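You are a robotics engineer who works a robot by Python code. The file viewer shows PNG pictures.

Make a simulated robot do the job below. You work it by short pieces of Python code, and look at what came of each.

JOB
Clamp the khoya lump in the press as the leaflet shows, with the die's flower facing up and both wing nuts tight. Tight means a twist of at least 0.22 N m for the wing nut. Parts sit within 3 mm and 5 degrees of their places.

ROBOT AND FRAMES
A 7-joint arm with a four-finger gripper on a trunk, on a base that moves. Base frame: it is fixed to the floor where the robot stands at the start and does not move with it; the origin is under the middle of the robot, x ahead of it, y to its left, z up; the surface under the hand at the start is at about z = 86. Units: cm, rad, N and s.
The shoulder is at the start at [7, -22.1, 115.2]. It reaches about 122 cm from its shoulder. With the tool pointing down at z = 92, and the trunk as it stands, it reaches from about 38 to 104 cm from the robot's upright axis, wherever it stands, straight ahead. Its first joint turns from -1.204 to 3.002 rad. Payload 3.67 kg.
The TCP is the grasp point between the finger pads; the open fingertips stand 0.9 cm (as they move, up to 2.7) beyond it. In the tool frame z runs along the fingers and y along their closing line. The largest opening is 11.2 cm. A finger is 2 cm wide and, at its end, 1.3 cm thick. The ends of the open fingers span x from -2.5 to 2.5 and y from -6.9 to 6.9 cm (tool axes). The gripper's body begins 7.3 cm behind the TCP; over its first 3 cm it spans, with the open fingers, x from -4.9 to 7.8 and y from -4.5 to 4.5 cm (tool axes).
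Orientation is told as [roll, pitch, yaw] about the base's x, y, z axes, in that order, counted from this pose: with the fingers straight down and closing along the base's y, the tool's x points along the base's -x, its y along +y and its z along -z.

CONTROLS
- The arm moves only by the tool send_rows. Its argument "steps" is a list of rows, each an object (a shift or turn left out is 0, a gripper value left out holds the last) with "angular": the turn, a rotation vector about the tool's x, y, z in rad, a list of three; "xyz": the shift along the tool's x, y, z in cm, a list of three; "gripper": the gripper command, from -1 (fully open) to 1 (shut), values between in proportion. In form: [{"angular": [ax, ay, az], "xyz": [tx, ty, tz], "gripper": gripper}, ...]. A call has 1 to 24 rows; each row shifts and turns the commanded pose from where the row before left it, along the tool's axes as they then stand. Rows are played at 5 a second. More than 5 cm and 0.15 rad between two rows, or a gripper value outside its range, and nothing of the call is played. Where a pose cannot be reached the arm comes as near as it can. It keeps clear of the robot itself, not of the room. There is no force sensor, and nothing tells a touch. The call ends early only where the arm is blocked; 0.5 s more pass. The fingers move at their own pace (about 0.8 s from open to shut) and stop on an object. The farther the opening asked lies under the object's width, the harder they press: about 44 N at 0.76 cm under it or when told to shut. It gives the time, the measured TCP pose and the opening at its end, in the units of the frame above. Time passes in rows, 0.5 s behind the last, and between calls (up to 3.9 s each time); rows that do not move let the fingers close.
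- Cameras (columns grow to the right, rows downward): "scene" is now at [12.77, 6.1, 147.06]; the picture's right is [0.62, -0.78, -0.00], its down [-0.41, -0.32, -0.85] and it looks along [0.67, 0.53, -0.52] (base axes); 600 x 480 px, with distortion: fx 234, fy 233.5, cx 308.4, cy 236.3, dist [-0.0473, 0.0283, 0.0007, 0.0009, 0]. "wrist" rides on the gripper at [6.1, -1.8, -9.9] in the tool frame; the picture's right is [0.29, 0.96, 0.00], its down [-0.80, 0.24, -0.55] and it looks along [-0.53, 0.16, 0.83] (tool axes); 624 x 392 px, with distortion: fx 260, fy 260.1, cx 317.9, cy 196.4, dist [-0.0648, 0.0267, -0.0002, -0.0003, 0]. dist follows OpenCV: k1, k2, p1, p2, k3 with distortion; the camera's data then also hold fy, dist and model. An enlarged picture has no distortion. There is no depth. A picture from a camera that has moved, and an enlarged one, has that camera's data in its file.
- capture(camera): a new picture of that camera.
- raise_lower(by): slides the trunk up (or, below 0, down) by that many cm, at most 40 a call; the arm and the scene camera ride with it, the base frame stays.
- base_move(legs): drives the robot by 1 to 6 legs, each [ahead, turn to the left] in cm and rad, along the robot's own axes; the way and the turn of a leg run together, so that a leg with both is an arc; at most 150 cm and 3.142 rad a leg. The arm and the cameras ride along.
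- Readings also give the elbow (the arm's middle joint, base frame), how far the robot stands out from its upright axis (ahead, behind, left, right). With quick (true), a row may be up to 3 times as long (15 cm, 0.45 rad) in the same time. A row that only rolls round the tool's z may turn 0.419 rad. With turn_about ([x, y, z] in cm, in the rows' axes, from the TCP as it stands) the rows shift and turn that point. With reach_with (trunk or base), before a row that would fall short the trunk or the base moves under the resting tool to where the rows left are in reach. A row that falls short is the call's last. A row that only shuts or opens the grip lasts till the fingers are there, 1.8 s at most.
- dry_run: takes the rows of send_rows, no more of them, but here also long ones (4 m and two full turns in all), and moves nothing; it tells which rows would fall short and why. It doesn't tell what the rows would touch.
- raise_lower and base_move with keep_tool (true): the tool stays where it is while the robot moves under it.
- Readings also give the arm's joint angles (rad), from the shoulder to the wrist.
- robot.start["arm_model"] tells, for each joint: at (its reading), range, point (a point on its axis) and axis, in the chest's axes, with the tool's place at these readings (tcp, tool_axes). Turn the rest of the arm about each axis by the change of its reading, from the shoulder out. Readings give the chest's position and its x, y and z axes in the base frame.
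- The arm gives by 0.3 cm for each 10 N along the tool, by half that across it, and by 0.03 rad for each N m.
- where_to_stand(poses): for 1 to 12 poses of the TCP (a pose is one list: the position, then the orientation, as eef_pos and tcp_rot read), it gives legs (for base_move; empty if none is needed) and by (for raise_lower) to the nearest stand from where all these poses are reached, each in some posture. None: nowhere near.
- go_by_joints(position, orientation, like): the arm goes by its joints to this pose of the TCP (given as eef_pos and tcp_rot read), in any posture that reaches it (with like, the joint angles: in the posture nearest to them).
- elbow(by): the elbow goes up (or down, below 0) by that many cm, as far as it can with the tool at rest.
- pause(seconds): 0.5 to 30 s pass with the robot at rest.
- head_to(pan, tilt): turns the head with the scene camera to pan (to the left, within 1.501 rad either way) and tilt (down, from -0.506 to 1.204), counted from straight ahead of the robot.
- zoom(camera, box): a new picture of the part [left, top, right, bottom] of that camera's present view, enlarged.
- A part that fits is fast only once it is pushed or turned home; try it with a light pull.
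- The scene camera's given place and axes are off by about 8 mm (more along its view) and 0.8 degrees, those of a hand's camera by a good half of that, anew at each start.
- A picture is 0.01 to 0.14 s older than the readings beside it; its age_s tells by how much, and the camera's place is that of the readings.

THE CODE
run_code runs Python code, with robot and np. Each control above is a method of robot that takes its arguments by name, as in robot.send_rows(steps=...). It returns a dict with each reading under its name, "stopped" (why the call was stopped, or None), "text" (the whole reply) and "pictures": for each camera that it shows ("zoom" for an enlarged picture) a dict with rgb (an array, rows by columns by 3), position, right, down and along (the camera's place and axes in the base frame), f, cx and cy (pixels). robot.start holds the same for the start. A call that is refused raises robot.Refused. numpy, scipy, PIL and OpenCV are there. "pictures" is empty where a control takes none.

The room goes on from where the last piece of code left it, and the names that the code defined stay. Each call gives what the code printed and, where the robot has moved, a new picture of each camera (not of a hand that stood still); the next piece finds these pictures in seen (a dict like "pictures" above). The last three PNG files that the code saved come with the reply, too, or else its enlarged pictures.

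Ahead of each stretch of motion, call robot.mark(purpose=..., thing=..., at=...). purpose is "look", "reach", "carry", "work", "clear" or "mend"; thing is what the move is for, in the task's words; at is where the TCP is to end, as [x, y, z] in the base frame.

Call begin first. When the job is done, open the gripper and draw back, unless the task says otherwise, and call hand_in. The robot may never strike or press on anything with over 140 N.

Request:
begin()

```text
The code runs in /workdir/runs/start0.
clock: 0.0
eef_pos: [59.84, 13.94, 121.8]
tcp_rot: [0.001, -0.001, -0.002]
finger_gap: 11.2
joint angles: [2.798, -0.079, 0.682, 1.738, -0.176, -1.093, 0.752]
elbow: [27.11, -15.62, 163.06]
trunk travel left (down, up): [-60.0, 24.0]
robot x, y, heading: [-0.19, -0.06, -0.003]
stands out: [66.5, 28.0, 30.0, 30.0]
chest position: [-0.02, -0.05, 115.16]
chest axes: [[1.0, 0.0, -0.0001], [0.0, 1.0, 0.0001], [0.0001, -0.0001, 1.0]]
head pan, tilt: [0.668, 0.552]
at 0 s; pictures: scene, wrist
```

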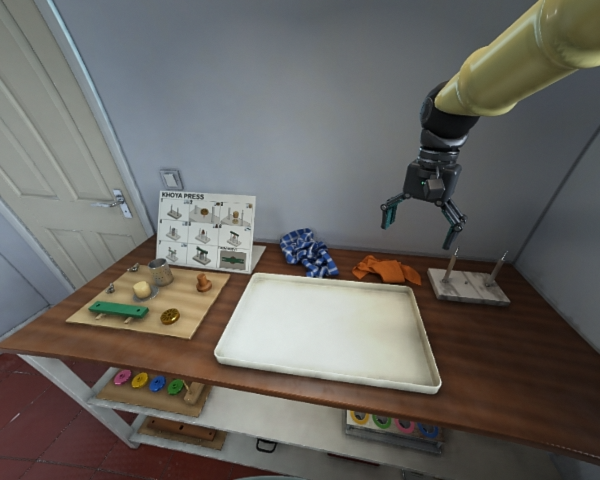

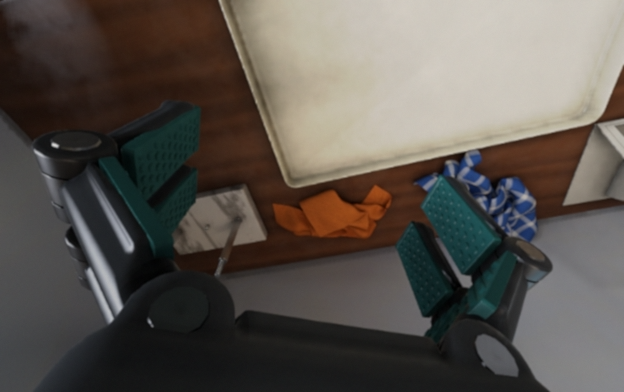

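```python
from PIL import Image
print(robot.start.keys())
print(robot.start['arm_model'])
def sv(p,name):
    Image.fromarray(p['rgb']).save(name)
def Z(box,name,cam='scene'):
    r=robot.zoom(camera=cam,box=box); p=r['pictures']['zoom']; sv(p,name); return p
z1=Z([150,182,265,282],'a.png')
z2=Z([65,245,225,345],'b.png')
z3=Z([420,235,520,315],'c.png')
print({k:v for k,v in z1.items() if k!='rgb'}, z1['rgb'].shape)
```

```text
dict_keys(['stopped', 'text', 'clock', 'eef_pos', 'tcp_rot', 'finger_gap', 'joint angles', 'elbow', 'trunk travel left (down, up)', 'robot x, y, heading', 'stands out', 'chest position', 'chest axes', 'head pan, tilt', 'pictures', 'arm_model'])
{'at': [2.79794, -0.07854, 0.68277, 1.73748, -0.17558, -1.0931, 0.75276], 'range': [[-1.15192, 2.96706], [-0.40143, 2.56563], [-2.56563, 2.56563], [0.03491, 2.51327], [-2.86234, 2.86234], [-2.00713, 2.00713], [-3.00197, 3.00197]], 'point': [[6.98, -13.6, 0.01], [6.98, -22.13, 0.01], [12.22, -20.91, 14.66], [27.05, -15.75, 47.7], [38.65, -5.76, 43.84], [59.81, 14.06, 28.84], [59.81, 14.06, 23.34]], 'axis': [[0.0, -1.0, 0.0001], [0.9416, 0.0, -0.3368], [0.3357, 0.0786, 0.9387], [-0.6146, 0.7735, 0.155], [0.6482, 0.6072, -0.4595], [0.6837, -0.7298, 0.0001], [0.0002, 0.0, -1.0]], 'slides': [False, False, False, False, False, False, False], 'tcp': [59.81, 14.06, 6.69], 'tool_axes': [[-1.0, 0.0, -0.0002], [0.0, 1.0, 0.0], [0.0002, 0.0, -1.0]]}
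{'position': array([ 12.77,   6.1 , 147.06]), 'right': array([ 6.200e-01, -7.846e-01, -2.000e-04]), 'down': array([-0.411 , -0.3246, -0.8519]), 'along': array([ 0.6683,  0.5283, -0.5237]), 'f': 1096.9, 'cx': 780.5, 'cy': 260.3, 'age_s': 0.113} (479, 600, 3)
at 0 s; pictures: a.png, b.png, c.png
```

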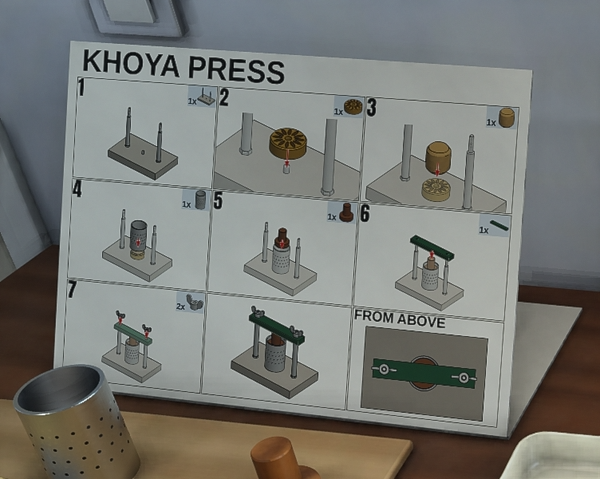

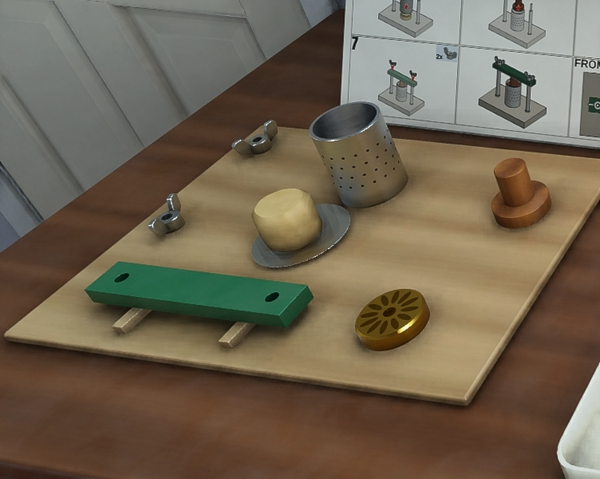

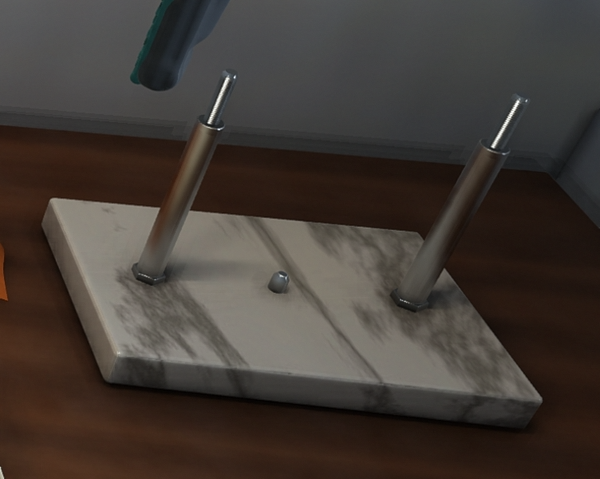

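```python
def up(p,name,k=2):
    im=Image.fromarray(p['rgb']); im.resize((im.width*k,im.height*k),Image.LANCZOS).save(name)
a=Z([156,194,226,250],'a.png');up(a,'a.png')
b=Z([205,196,260,246],'b.png');up(b,'b.png')
c=Z([154,235,256,277],'c.png');up(c,'c.png')
```

```text
at 0 s; pictures: a.png, b.png, c.png
```

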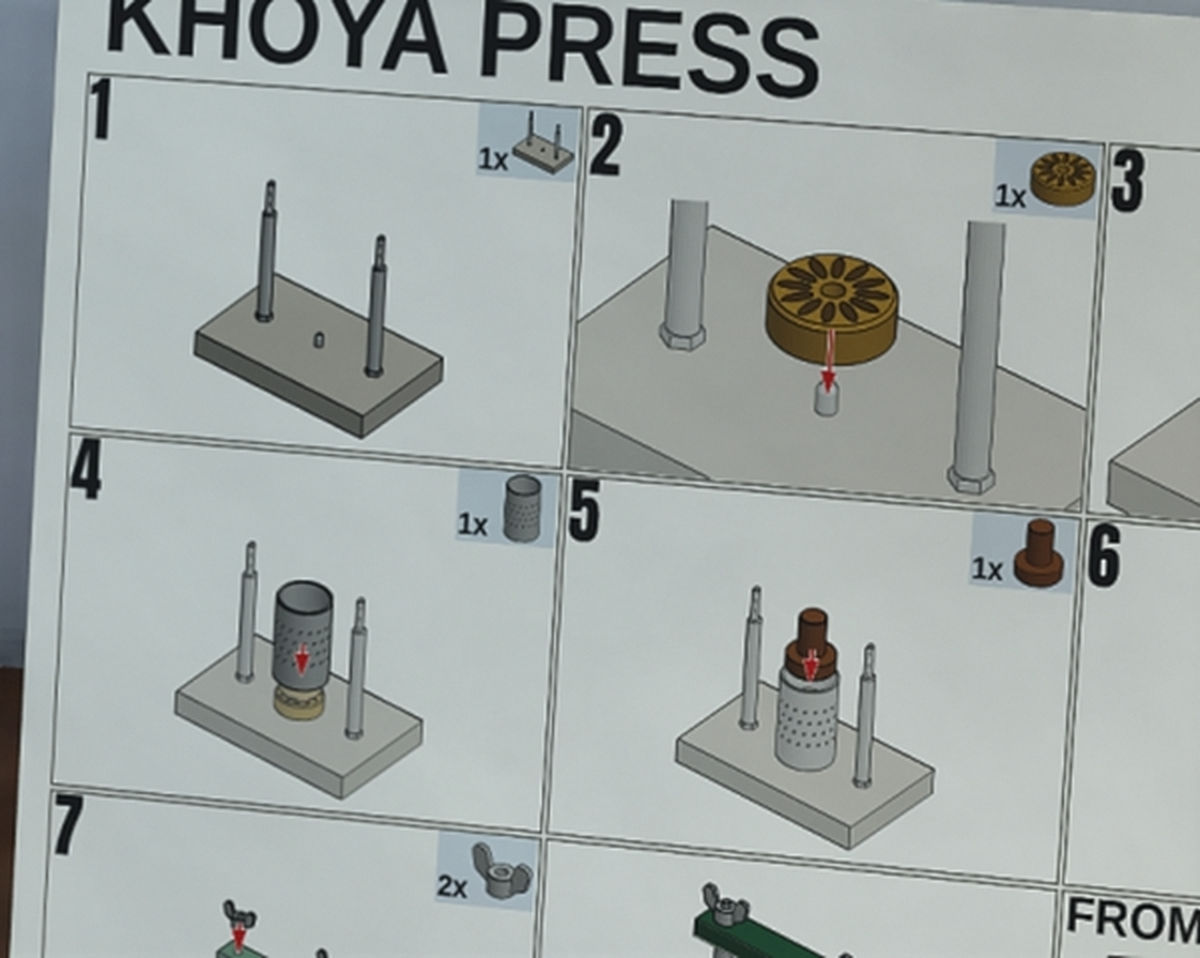

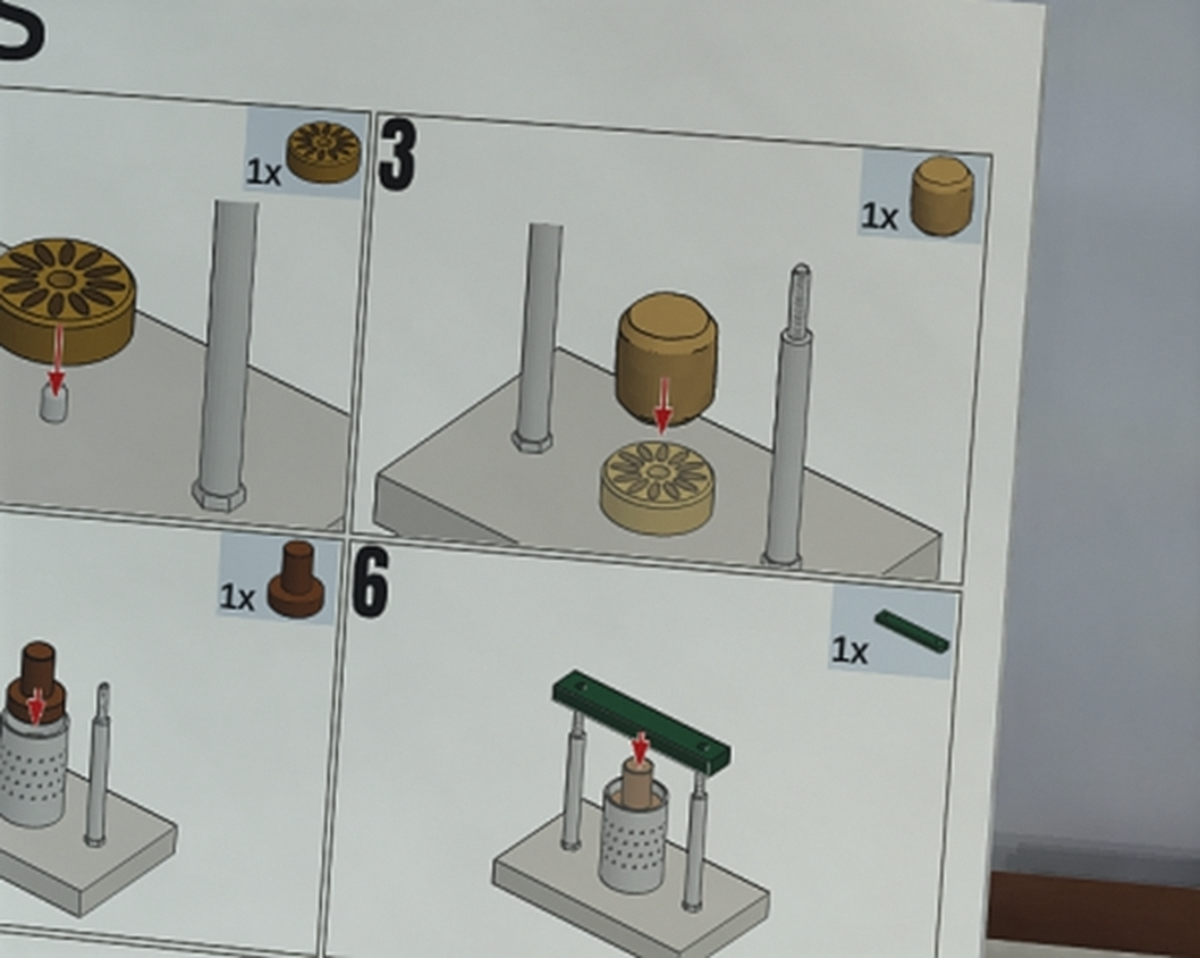

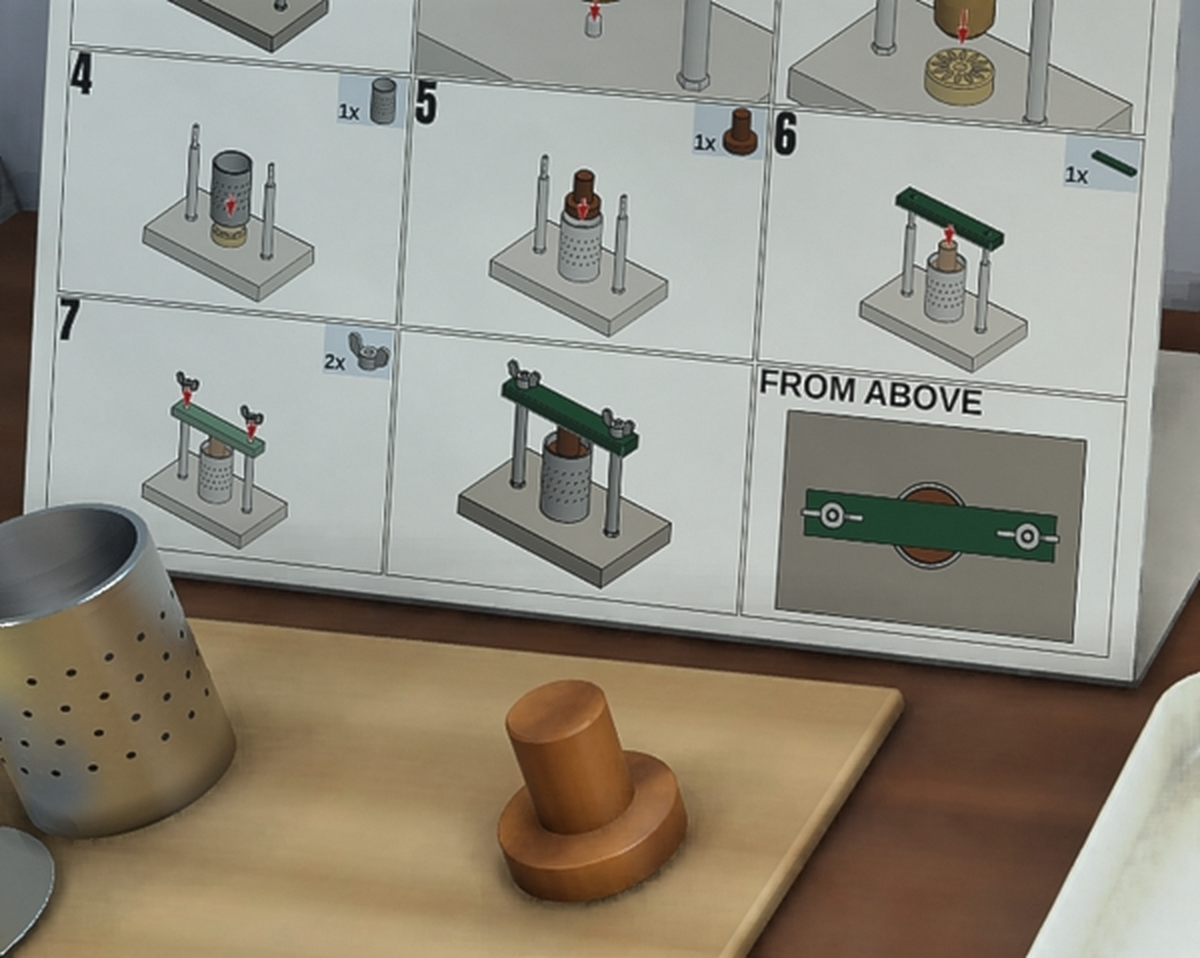

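```python
import cv2
from scipy.spatial.transform import Rotation as Rot
np.set_printoptions(precision=3,suppress=True,linewidth=150)
def ray(p,u,v):
    if 'dist' in p and p.get('dist') is not None:
        K=np.array([[p['f'],0,p['cx']],[0,p.get('fy',p['f']),p['cy']],[0,0,1.]])
        x,y=cv2.undistortPoints(np.array([[[u,v]]],float),K,np.array(p['dist'],float))[0,0]
    else:
        x,y=(u-p['cx'])/p['f'],(v-p['cy'])/p['f']
    d=x*np.array(p['right'])+y*np.array(p['down'])+np.array(p['along'])
    return np.array(p['position'],float),d/np.linalg.norm(d)
def onz(p,u,v,z):
    o,d=ray(p,u,v); return o+d*(z-o[2])/d[2]
def proj(p,X):
    X=np.atleast_2d(np.array(X,float))-np.array(p['position'])
    c=np.stack([X@p['right'],X@p['down'],X@p['along']],1)
    x=c[:,0]/c[:,2];y=c[:,1]/c[:,2]
    if p.get('dist') is not None:
        k1,k2,p1,p2,k3=p['dist'];r2=x*x+y*y;g=1+k1*r2+k2*r2*r2+k3*r2**3
        x,y=x*g+2*p1*x*y+p2*(r2+2*x*x),y*g+p1*(r2+2*y*y)+2*p2*x*y
    return np.stack([p['f']*x+p['cx'],p.get('fy',p['f'])*y+p['cy']],1)
S0=robot.start['pictures']['scene'];W0=robot.start['pictures']['wrist']
print({k:v for k,v in S0.items() if k!='rgb'})
for n,(u,v,z) in dict(die=(390,313,88),lump=(288,205,90),sleeve=(345,119,94),plunger=(510,168,92),nut1=(258,140,88),nut2=(168,217,88),h1=(122,277,89),h2=(272,296,89),c1=(5,337,87),c2=(467,402,87)).items():
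    print(n,onz(z2,u,v,z))
for n,(u,v,z) in dict(p1=(150,272,88),p2=(411,299,88),pin=(278,287,88),c1=(52,199,88),c2=(118,355,88),c3=(541,400,88),c4=(421,233,88)).items():
    print(n,onz(z3,u,v,z))
print('tray',[onz(S0,u,v,87) for u,v in [(216,358),(254,274),(410,286),(440,390)]])
print('table',[onz(S0,u,v,86) for u,v in [(0,345),(157,236),(512,264),(599,450),(300,395)]])
a=Z([150,298,192,334],'a.png');up(a,'a.png')
b=Z([95,255,175,310],'b.png');up(b,'b.png')
c=Z([85,285,155,330],'c.png');up(c,'c.png')
zs0=dict(die=a,sl=b,bar=c)
```

```text
{'position': array([ 12.77,   6.1 , 147.06]), 'right': array([ 0.62 , -0.785, -0.   ]), 'down': array([-0.411, -0.325, -0.852]), 'along': array([ 0.668,  0.528, -0.524]), 'f': 234.0, 'cx': 308.4, 'cy': 236.3, 'fy': 233.5, 'dist': array([-0.047,  0.028,  0.001,  0.001,  0.   ]), 'model': 'radial', 'age_s': 0.113}
die [23.835 70.701 88.   ]
lump [23.308 88.89  90.   ]
sleeve [30.987 92.03  94.   ]
plunger [38.194 74.787 92.   ]
nut1 [ 25.652 105.245  88.   ]
nut2 [15.87  99.047 88.   ]
h1 [10.943 91.905 89.   ]
h2 [18.243 79.314 89.   ]
c1 [ 2.867 94.594 87.   ]
c2 [23.785 58.393 87.   ]
p1 [94.895  6.319 88.   ]
p2 [102.181  -6.798  88.   ]
pin [98.332 -0.219 88.   ]
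c1 [98.65  13.112 88.   ]
c2 [85.987  6.197 88.   ]
c3 [ 97.04  -13.335  88.   ]
c4 [109.905  -6.713  88.   ]
tray [array([25.222, 47.498, 87.   ]), array([54.249, 65.905, 87.   ]), array([85.155, 15.896, 87.   ]), array([53.807, -1.457, 87.   ])]
table [array([-9.219, 99.789, 86.   ]), array([ 43.277, 128.318,  86.   ]), array([126.618, -13.916,  86.   ]), array([ 62.954, -27.235,  86.   ]), array([32.654, 24.413, 86.   ])]
at 0 s; pictures: a.png, b.png, c.png
```

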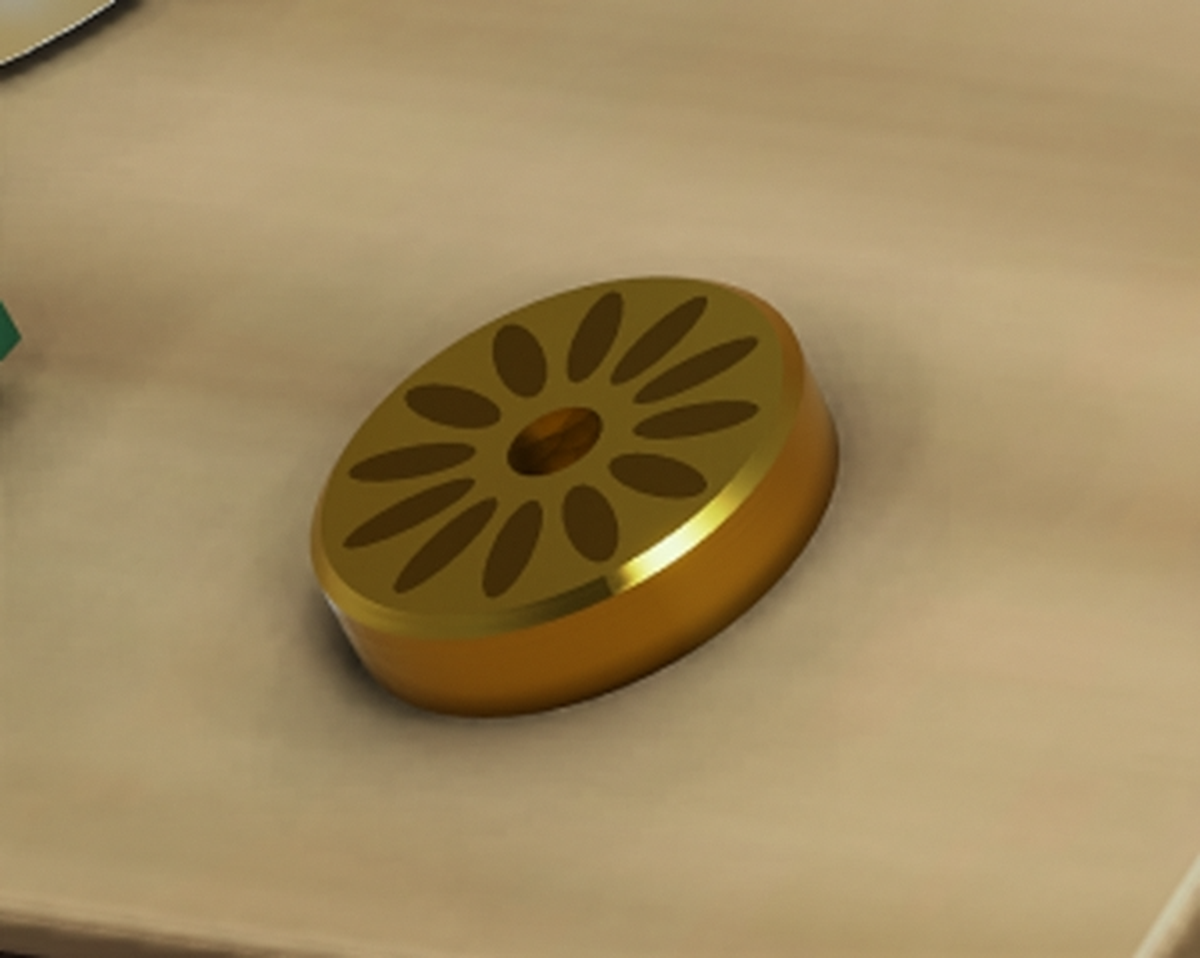

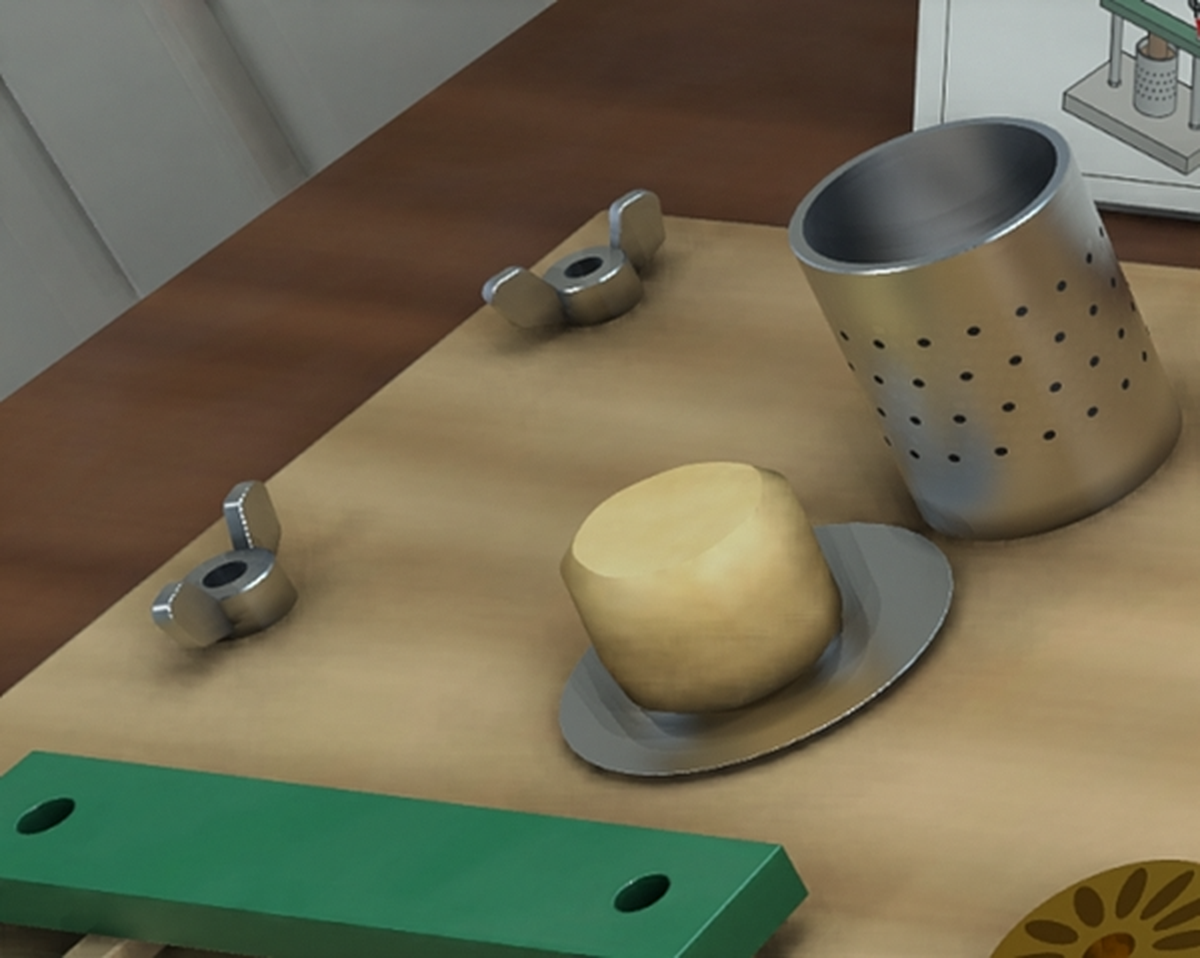

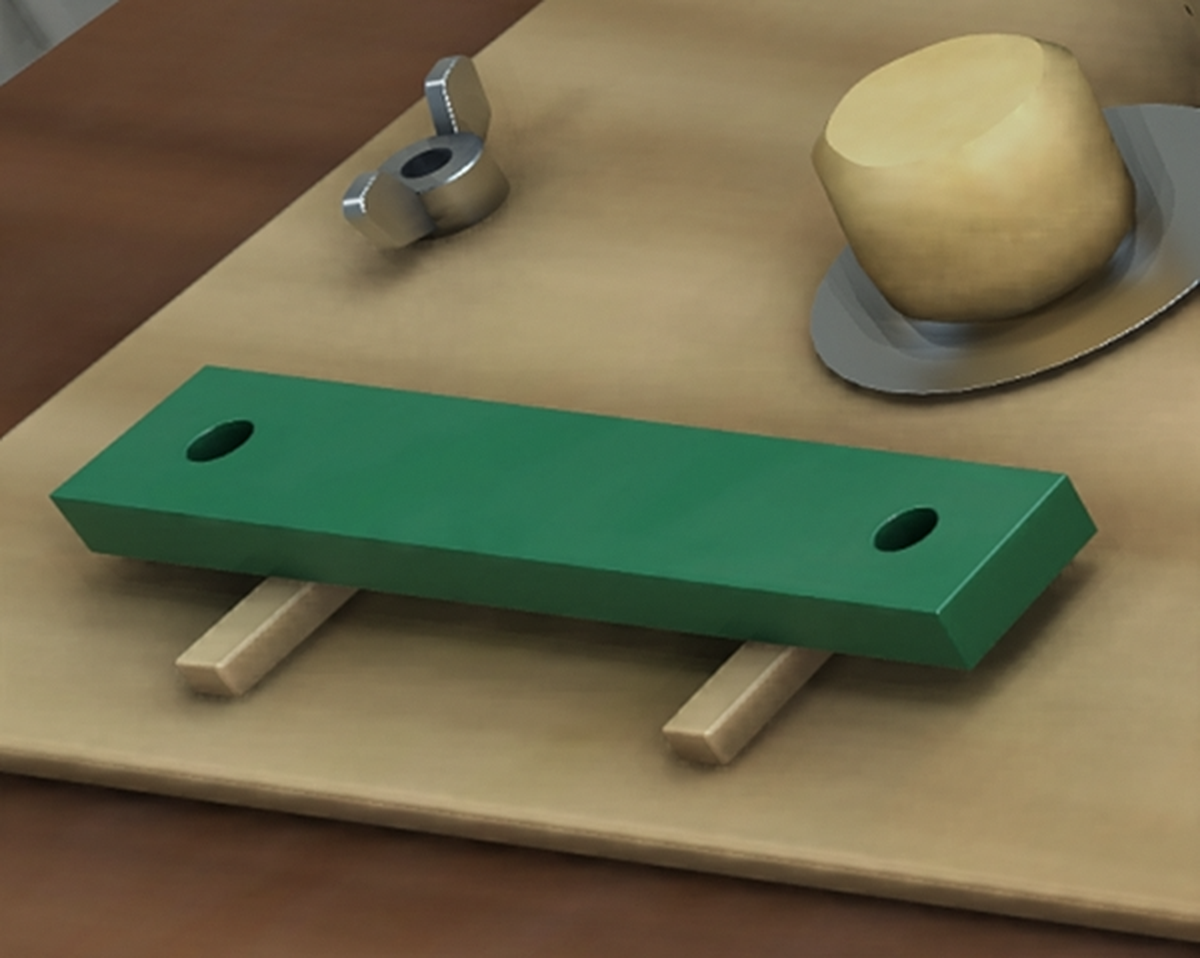

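```python
g=Z([360,100,500,260],'a.png');up(g,'a.png')
b=Z([100,380,420,480],'b.png')
up(W0,'c.png')
TH=0.517
def P(x,y,z,yaw): return [x,y,z,0,0,yaw]
poses=[P(23.8,70.7,88,TH),P(23.3,88.9,89,TH),P(31,92,93,TH),P(25.6,105.2,89,TH+0.5),P(15.9,99,89,TH+0.5),P(14.6,85.6,89,TH+1.57),P(98.3,-0.2,90,TH),P(102.2,-6.8,105,TH),P(102.2,-6.8,112,TH-1.5)]
r=robot.where_to_stand(poses=poses);print(r)
```

```text
{'stopped': None, 'text': 'legs: [[0.0, 0.785], [10.61, 0.0], [0.0, 0.785]]\nby: 0.0', 'legs': [[0.0, 0.785], [10.61, 0.0], [0.0, 0.785]], 'by': 0.0, 'pictures': {}}
at 0 s; pictures: scene, wrist, a.png, b.png, c.png
```

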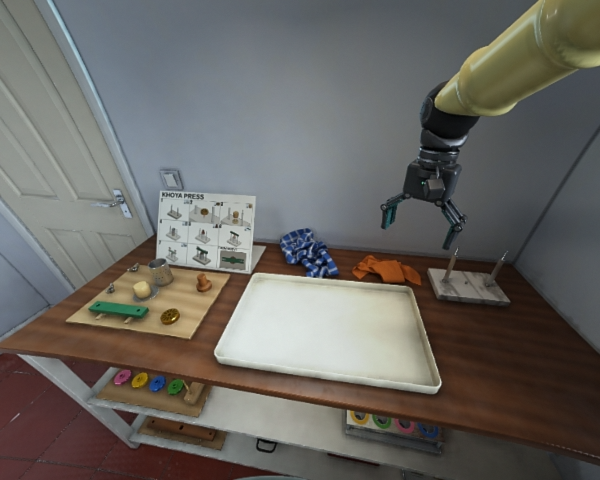

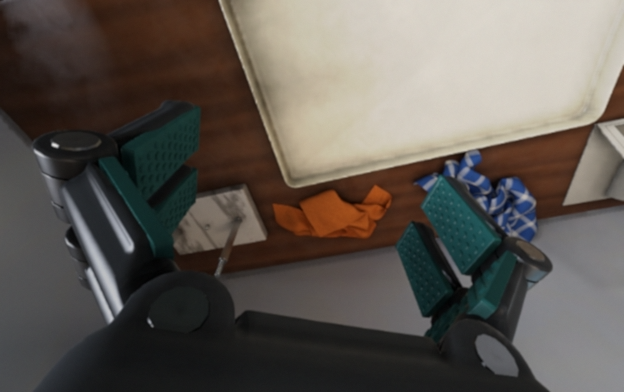

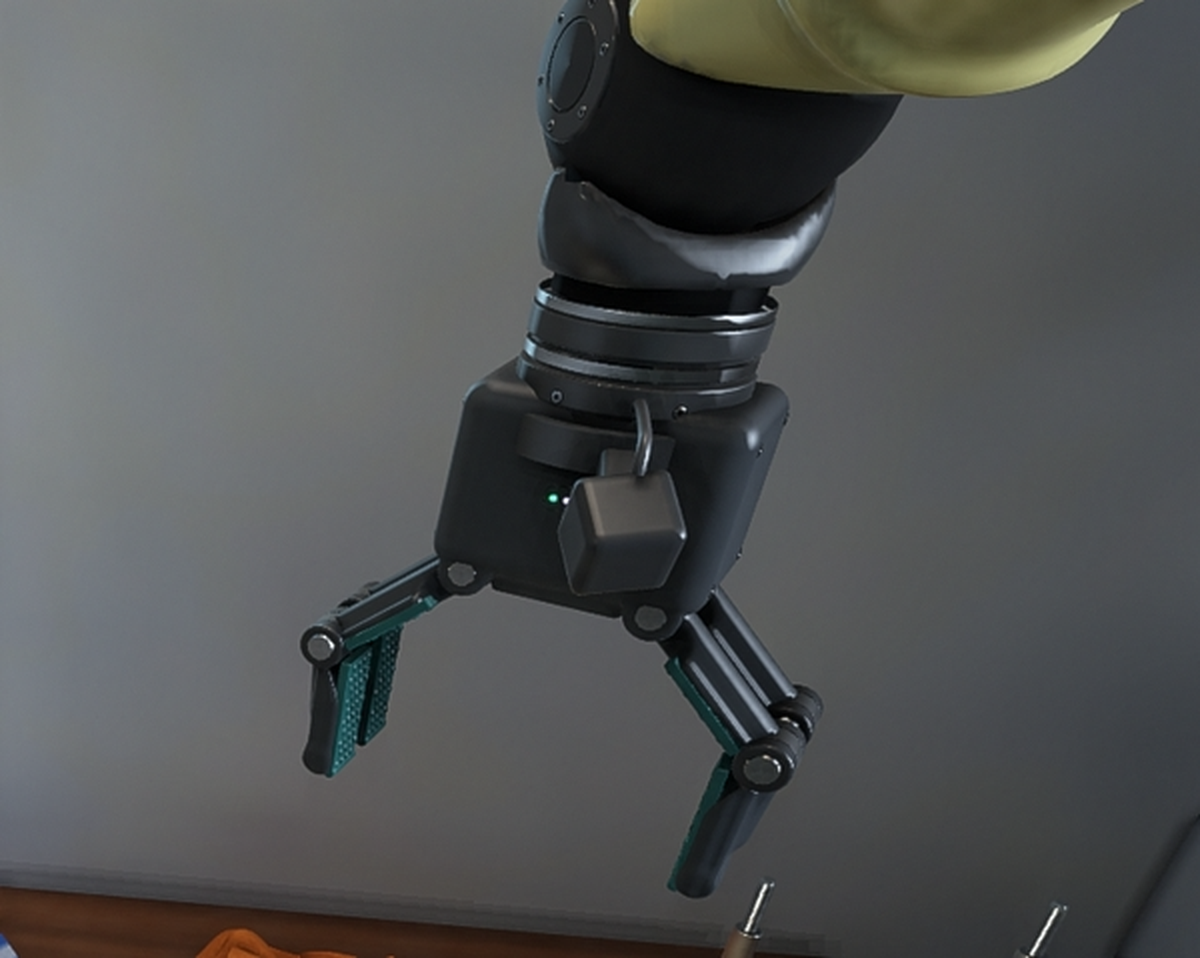

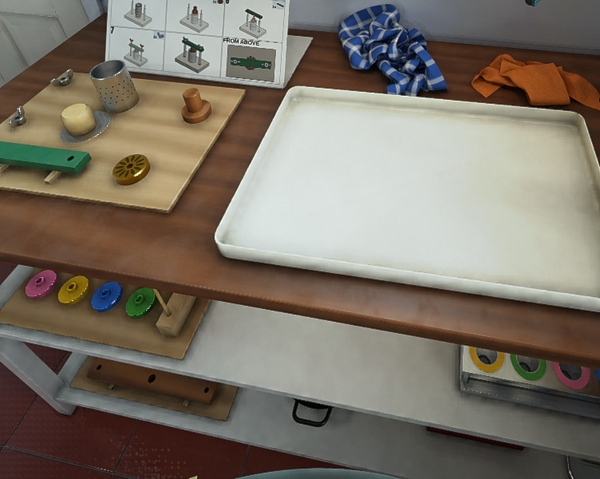

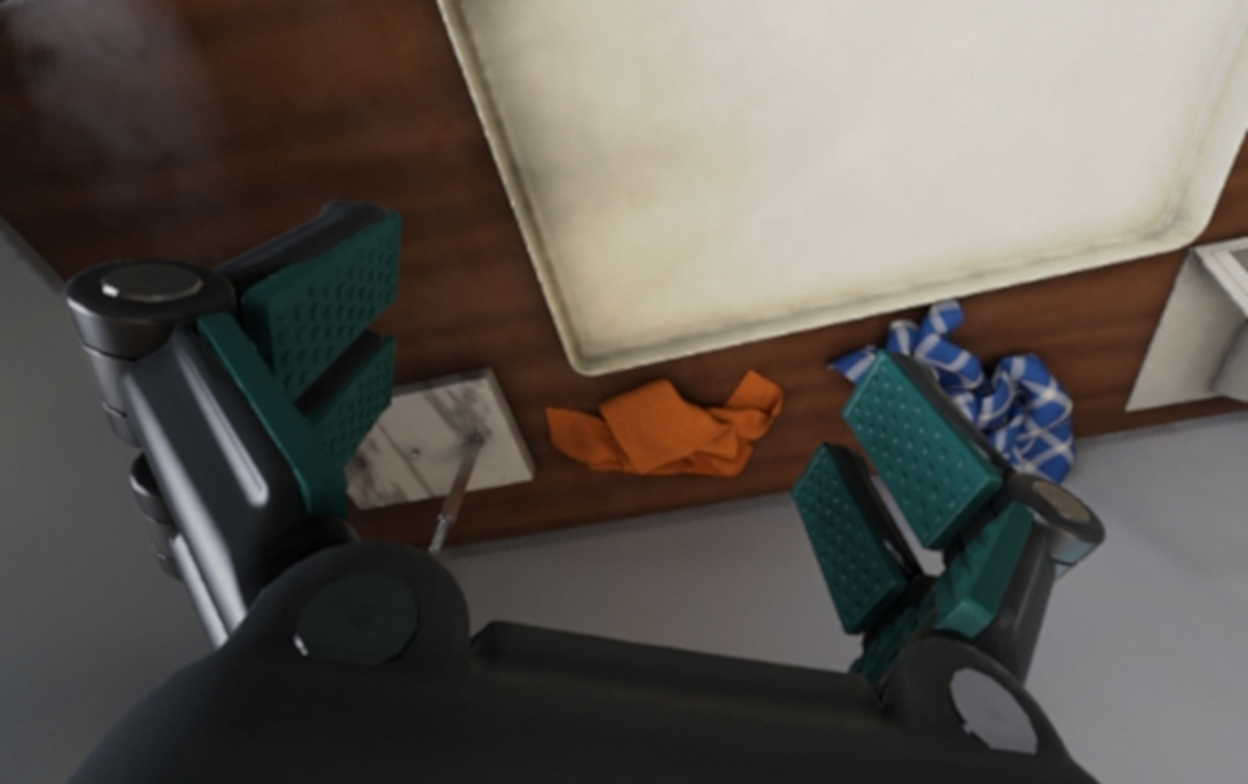

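```python
R0=np.diag([-1.,1,-1])
def Rof(rpy): return Rot.from_euler('xyz',rpy).as_matrix()@R0
def rpyof(R): return Rot.from_matrix(R@R0).as_euler('xyz')
def Ryaw(y): return Rof([0,0,y])
def rowbetween(p0,Ra,p1,Rb,g=None):
    r=dict(xyz=[float(v) for v in Ra.T@(np.array(p1)-p0)],angular=[float(v) for v in Rot.from_matrix(Ra.T@Rb).as_rotvec()])
    if g is not None: r['gripper']=float(g)
    return r
AM=robot.start['arm_model']
def fk(q):
    T=np.eye(4);pts=[]
    for i in range(7):
        a=np.array(AM['axis'][i]);a=a/np.linalg.norm(a);p=np.array(AM['point'][i])
        pts.append(T[:3,:3]@p+T[:3,3])
        Ri=Rot.from_rotvec(a*(q[i]-AM['at'][i])).as_matrix();Ti=np.eye(4);Ti[:3,:3]=Ri;Ti[:3,3]=p-Ri@p;T=T@Ti
    return T[:3,:3]@np.array(AM['tcp'])+T[:3,3],T[:3,:3]@np.array(AM['tool_axes']).T,pts
nv=np.array([np.cos(TH),np.sin(TH)]);lv=np.array([-np.sin(TH),np.cos(TH)])
route=[(23.8,70.7,100,TH),(23.8,70.7,89,TH),(23.8,70.7,105,TH),(65,35,112,TH),(98.3,-0.2,112,TH),(98.3,-0.2,91,TH),(98.3,-0.2,112,TH),(65,35,112,TH),(23.3,88.9,105,TH),(23.3,88.9,90,TH),(31,92,105,TH),(14.6,85.6,100,TH+1.57),(14.6,85.6,89,TH+1.57),(14.6,85.6,110,TH+1.57)]
route2=[(25.6,105.2,105,TH+1.2),(25.6,105.2,90,TH+1.2),(15.9,99,90,TH+1.2),(15.9,99,110,TH+1.2),(65,35,112,TH+1.2),(102.2,-6.8,112,TH+1.2),(102.2,-6.8,104,TH+1.2),(102.2,-6.8,104,TH-1.2),(102.2,-6.8,104,TH-3)]
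def test(nr,lr,th,route):
    o=nr*nv+lr*lv;h=TH+th;c,s=np.cos(-h),np.sin(-h)
    p=np.array(robot.start['eef_pos']);R=Rof(robot.start['tcp_rot']);rows=[]
    for x,y,z,yaw in route:
        d=np.array([x,y])-o;q=np.array([c*d[0]-s*d[1],s*d[0]+c*d[1],z]);Rn=Ryaw(yaw-h)
        rows.append(rowbetween(p,R,q,Rn));p,R=q,Rn
    try: return robot.dry_run(steps=rows)['text']
    except Exception as e: return str(e)
for st in [(7,24,0.25),(7,21,0.52),(6,16,0.8)]:
    print(st);print(test(*st,route[:10]));print(test(*st,route[10:]));print(test(*st,route2))
```

```text
(7, 24, 0.25)
every row is in reach
every row is in reach
every row is in reach
(7, 21, 0.52)
every row is in reach
every row is in reach
every row is in reach
(6, 16, 0.8)
every row is in reach
every row is in reach
every row is in reach
at 0 s; pictures: scene, wrist
```

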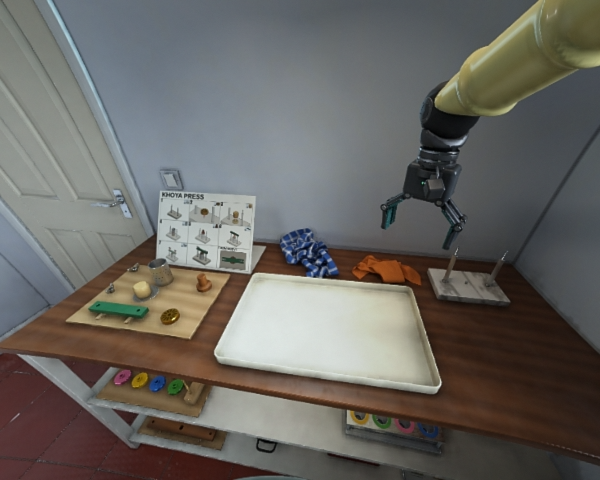

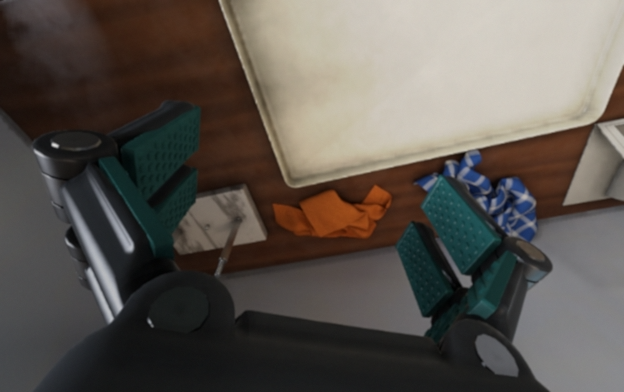

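```python
def nl(p): return np.array([p[:2]@nv,p[:2]@lv,p[2]])
a=Z([0,240,150,480],'a.png');up(a,'a.png')
zp0=Z([422,240,518,312],'b.png');up(zp0,'b.png')
for u,v in [(0,387),(20,360),(10,372),(132,447)]: print(nl(onz(S0,u,v,0)))
```

```text
[ 58.564 187.06    0.   ]
[ 72.215 196.024   0.   ]
[ 65.692 192.484   0.   ]
[42.988 90.797  0.   ]
at 0 s; pictures: a.png, b.png
```

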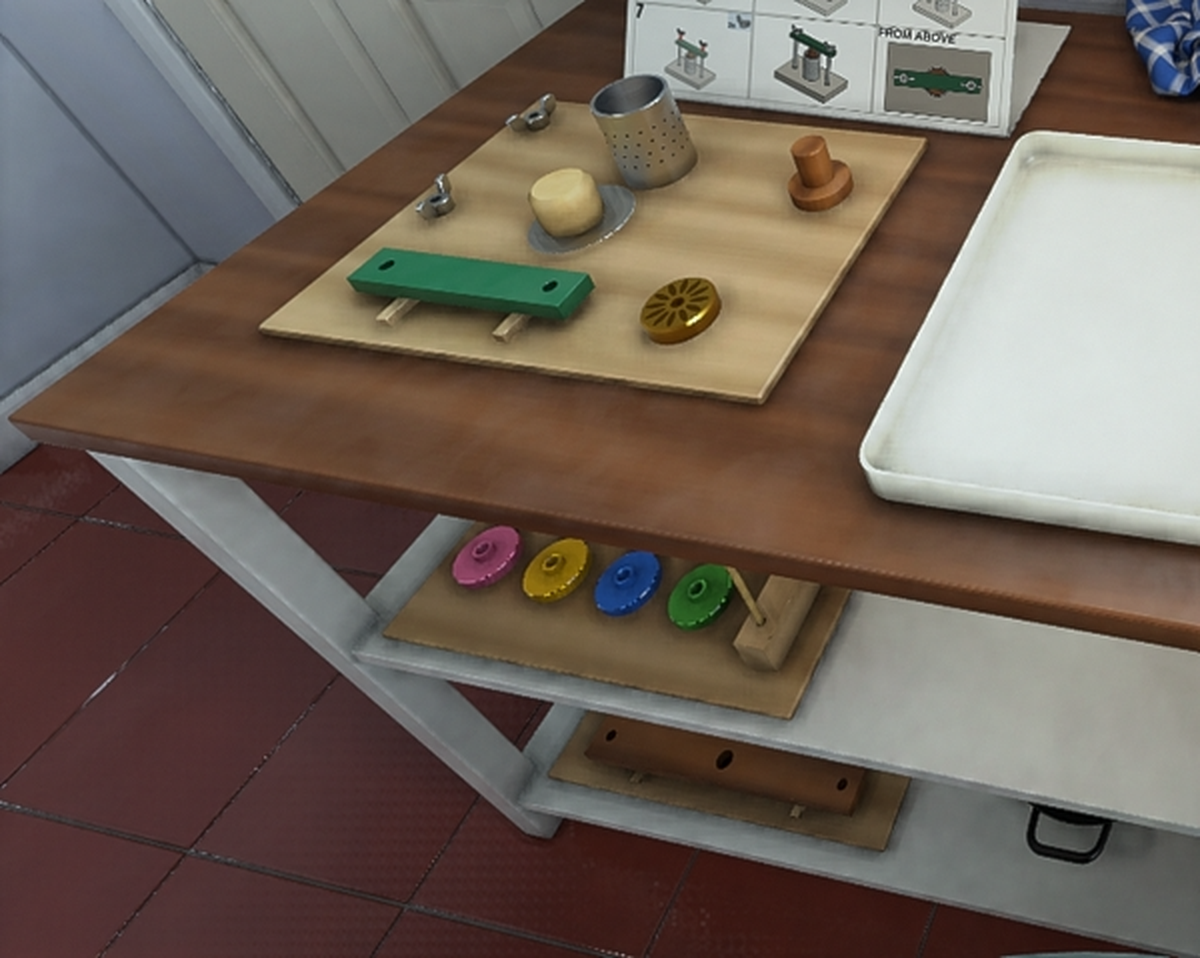

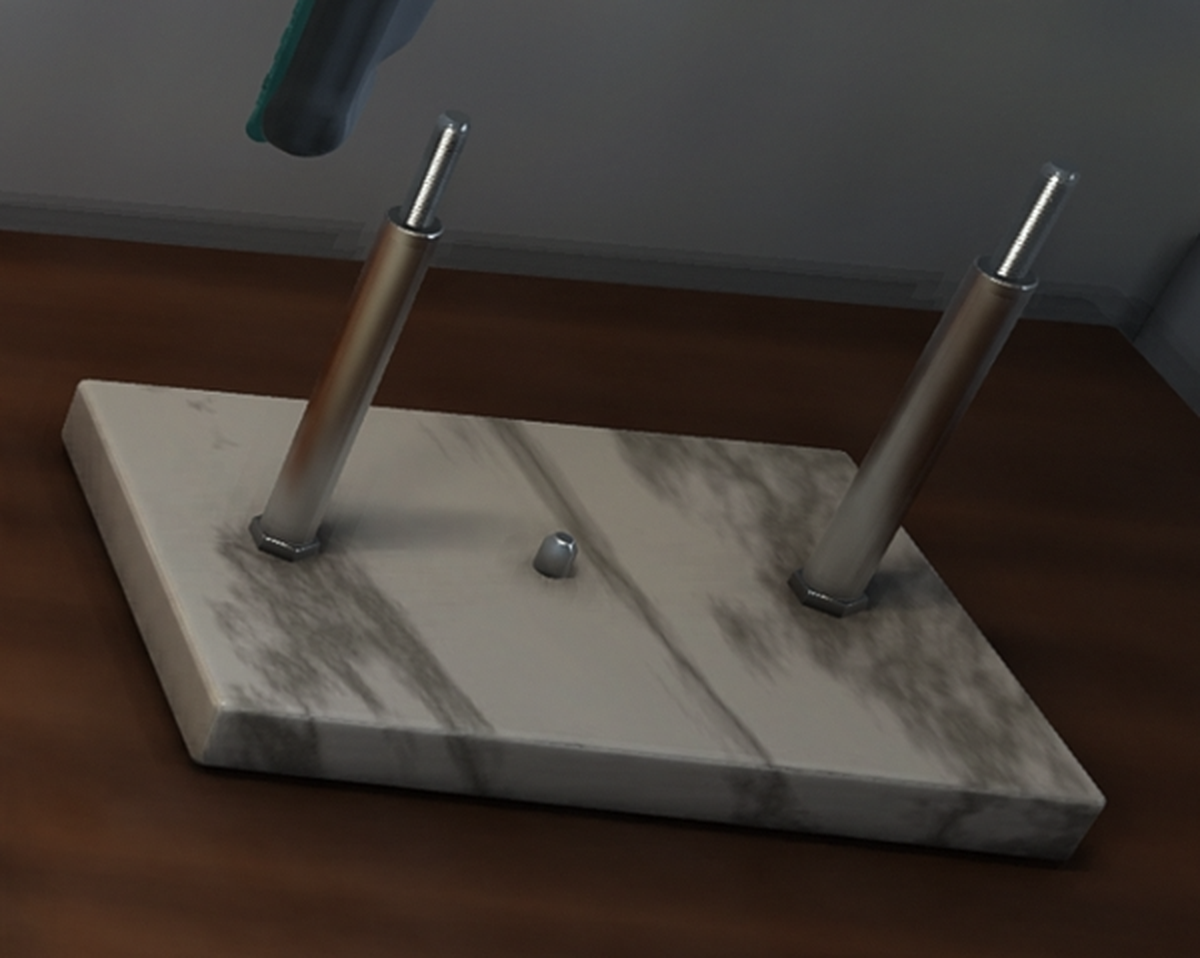

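```python
robot.mark(purpose='look',thing='floor between the base and the table',at=list(robot.start['eef_pos']))
r=robot.head_to(pan=0.6,tilt=1.15);print(r['text']);print(r['pictures'].keys())
```

```text
clock: 1.4
eef_pos: [59.84, 13.94, 121.8]
tcp_rot: [0.001, -0.001, -0.002]
finger_gap: 11.2
joint angles: [2.798, -0.079, 0.682, 1.738, -0.176, -1.093, 0.752]
elbow: [27.11, -15.62, 163.06]
trunk travel left (down, up): [-60.0, 24.0]
robot x, y, heading: [-0.19, -0.06, -0.003]
stands out: [66.5, 28.0, 30.0, 30.0]
chest position: [-0.02, -0.05, 115.16]
chest axes: [[1.0, 0.0, -0.0001], [0.0, 1.0, 0.0001], [0.0001, -0.0001, 1.0]]
head pan, tilt: [0.6, 1.15]
dict_keys([])
at 1 s; pictures: scene, wrist
```

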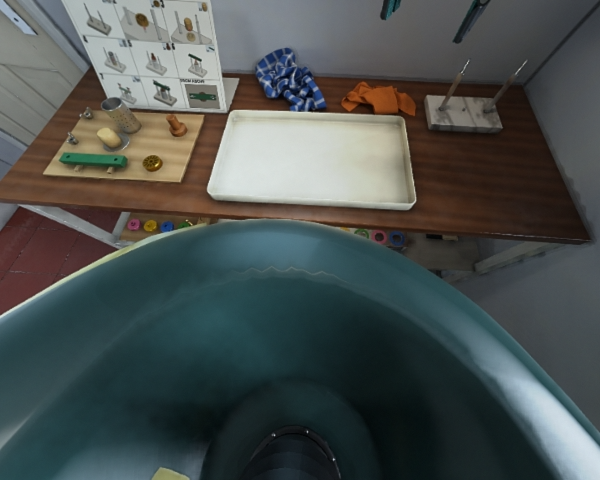

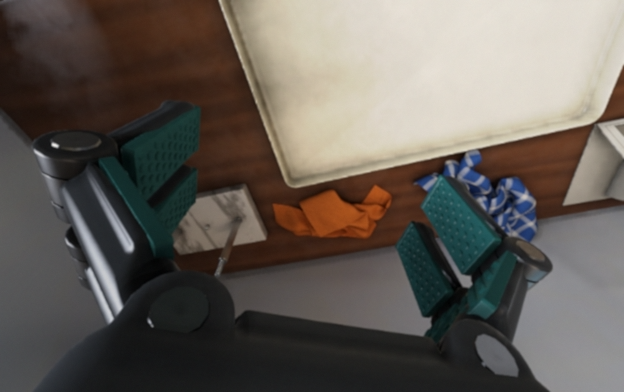

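```python
S1=seen['scene']
def endof(legs):
    x=y=h=0
    for d,t in legs:
        if abs(t)<1e-6: x+=d*np.cos(h);y+=d*np.sin(h)
        else: x+=d/t*(np.sin(h+t)-np.sin(h));y+=-d/t*(np.cos(h+t)-np.cos(h))
        h+=t
    return x,y,h
for n in [110,120,125,130,135,145,170]:
    q=n*nv+10*lv
    r=robot.where_to_stand(poses=[P(q[0],q[1],95,TH)])
    if r.get('legs') is None: print(n,r['text']);continue
    x,y,h=endof(r['legs']);print(n,r['legs'],r['by'],nl(np.array([x,y,0])),h-TH)
```

```text
110 [[0.0, 0.785], [10.61, 0.0], [0.0, 0.785]] 0.0 [10.231  2.81   0.   ] 1.053
120 [[0.0, 0.785], [10.61, 0.0], [0.0, 0.785]] 0.0 [10.231  2.81   0.   ] 1.053
125 legs: None
by: None
130 legs: None
by: None
135 legs: None
by: None
145 legs: None
by: None
170 legs: None
by: None
at 1 s; pictures: scene, wrist
```

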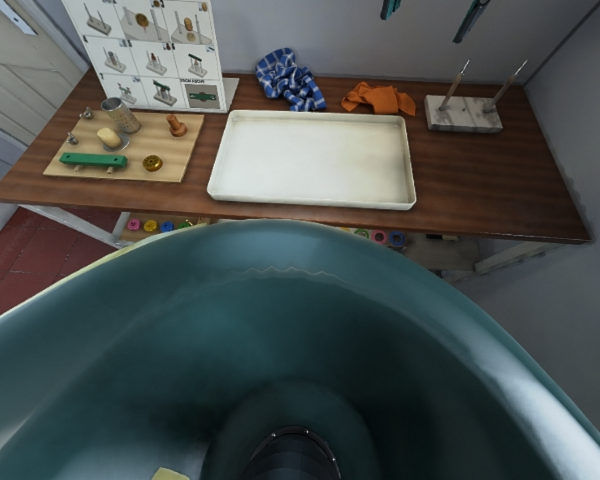

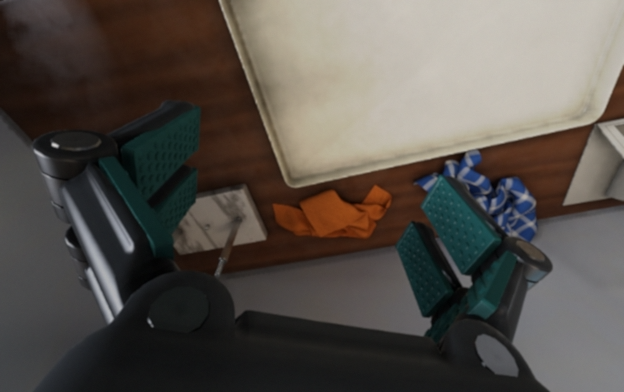

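```python
robot.mark(purpose='reach',thing='die',at=[23,78,121.8])
r=robot.base_move(legs=[[0,1.794],[22.4,0],[0,-0.917]]);print(r['text'])
r=robot.head_to(pan=-0.38,tilt=0.56);print(r['text']);last=r
```

```text
clock: 9.8
eef_pos: [22.1, 76.86, 121.87]
tcp_rot: [0.0, -0.002, 0.881]
finger_gap: 11.2
joint angles: [2.798, -0.079, 0.682, 1.738, -0.175, -1.093, 0.752]
elbow: [24.33, 32.76, 162.93]
trunk travel left (down, up): [-60.0, 24.0]
robot x, y, heading: [-5.15, 21.92, 0.882]
stands out: [66.5, 28.0, 30.0, 30.0]
chest position: [-5.06, 21.8, 115.23]
chest axes: [[0.6359, 0.7717, -0.0002], [-0.7717, 0.6359, -0.0002], [0.0, 0.0003, 1.0]]
head pan, tilt: [0.6, 1.15]
clock: 11.5
eef_pos: [22.09, 76.86, 121.89]
tcp_rot: [0.0, 0.0, 0.883]
finger_gap: 11.2
joint angles: [2.798, -0.079, 0.682, 1.738, -0.175, -1.093, 0.752]
elbow: [24.33, 32.76, 162.93]
trunk travel left (down, up): [-60.0, 24.0]
robot x, y, heading: [-5.15, 21.92, 0.884]
stands out: [66.5, 28.0, 30.0, 30.0]
chest position: [-5.03, 21.77, 115.23]
chest axes: [[0.6351, 0.7725, -0.0001], [-0.7725, 0.6351, 0.0001], [0.0002, 0.0, 1.0]]
head pan, tilt: [-0.382, 0.56]
at 12 s; pictures: scene, wrist
```

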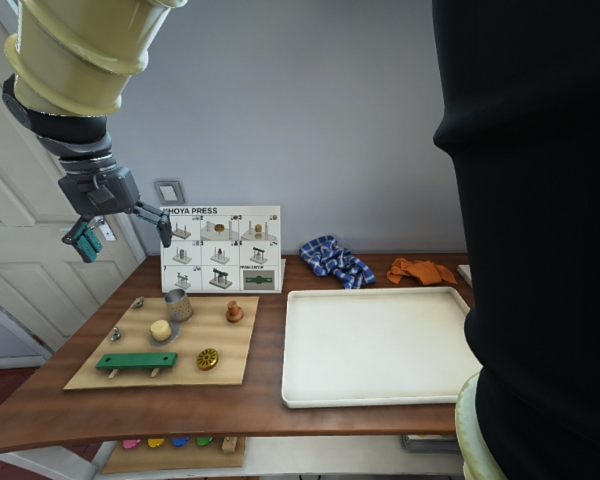

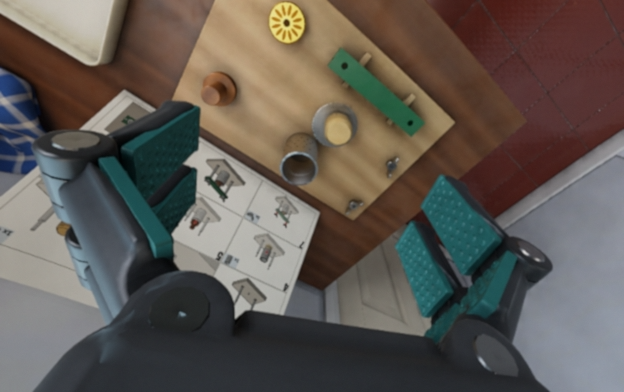

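```python
LOG={}
def Zw(X,half,name=None,cam='wrist',k=2,base=None):
    # zoom around world point X; half = half width in px of the plain picture
    b=base or robot.capture(camera=cam)['pictures'][cam]
    u,v=proj(b,X)[0];H,W=b['rgb'].shape[:2];hh=half*H/W
    u=min(max(u,half),W-half);v=min(max(v,hh),H-hh)
    r=robot.zoom(camera=cam,box=[float(u-half),float(v-hh),float(u+half),float(v+hh)]);p=r['pictures']['zoom']
    if name: up(p,name,k)
    return p
r=robot.capture(camera='wrist');print(r.keys());wA=r['pictures']['wrist']
A={}
A['die']=Z([235,0,339,65],'a.png','wrist');up(A['die'],'a.png')
A['bar']=Z([290,40,450,140],'b.png','wrist');up(A['bar'],'b.png')
A['rest']=Z([255,115,425,222],'c.png','wrist');up(A['rest'],'c.png')
A['pl']=Z([170,58,274,123],'d.png','wrist');up(A['pl'],'c.png' if 0 else 'd.png')
import os;os.remove('d.png')
print({k:v for k,v in A['die'].items() if k!='rgb'},A['die']['rgb'].shape)
print({k:v for k,v in wA.items() if k!='rgb'})
```

```text
dict_keys(['stopped', 'text', 'taken', 'pictures'])
{'position': array([ 19.68,  71.01, 131.77]), 'right': array([-0.923,  0.386,  0.002]), 'down': array([0.322, 0.768, 0.553]), 'along': array([ 0.212,  0.511, -0.833]), 'f': 1455.7, 'cx': 490.5, 'cy': 1135.3, 'age_s': 0.102} (388, 624, 3)
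{'position': array([ 19.68,  71.01, 131.77]), 'right': array([-0.923,  0.386,  0.002]), 'down': array([0.322, 0.768, 0.553]), 'along': array([ 0.212,  0.511, -0.833]), 'f': 260.0, 'cx': 317.9, 'cy': 196.4, 'fy': 260.1, 'dist': array([-0.065,  0.027, -0.   , -0.   ,  0.   ]), 'model': 'radial', 'age_s': 0.102}
at 12 s; pictures: a.png, b.png, c.png
```

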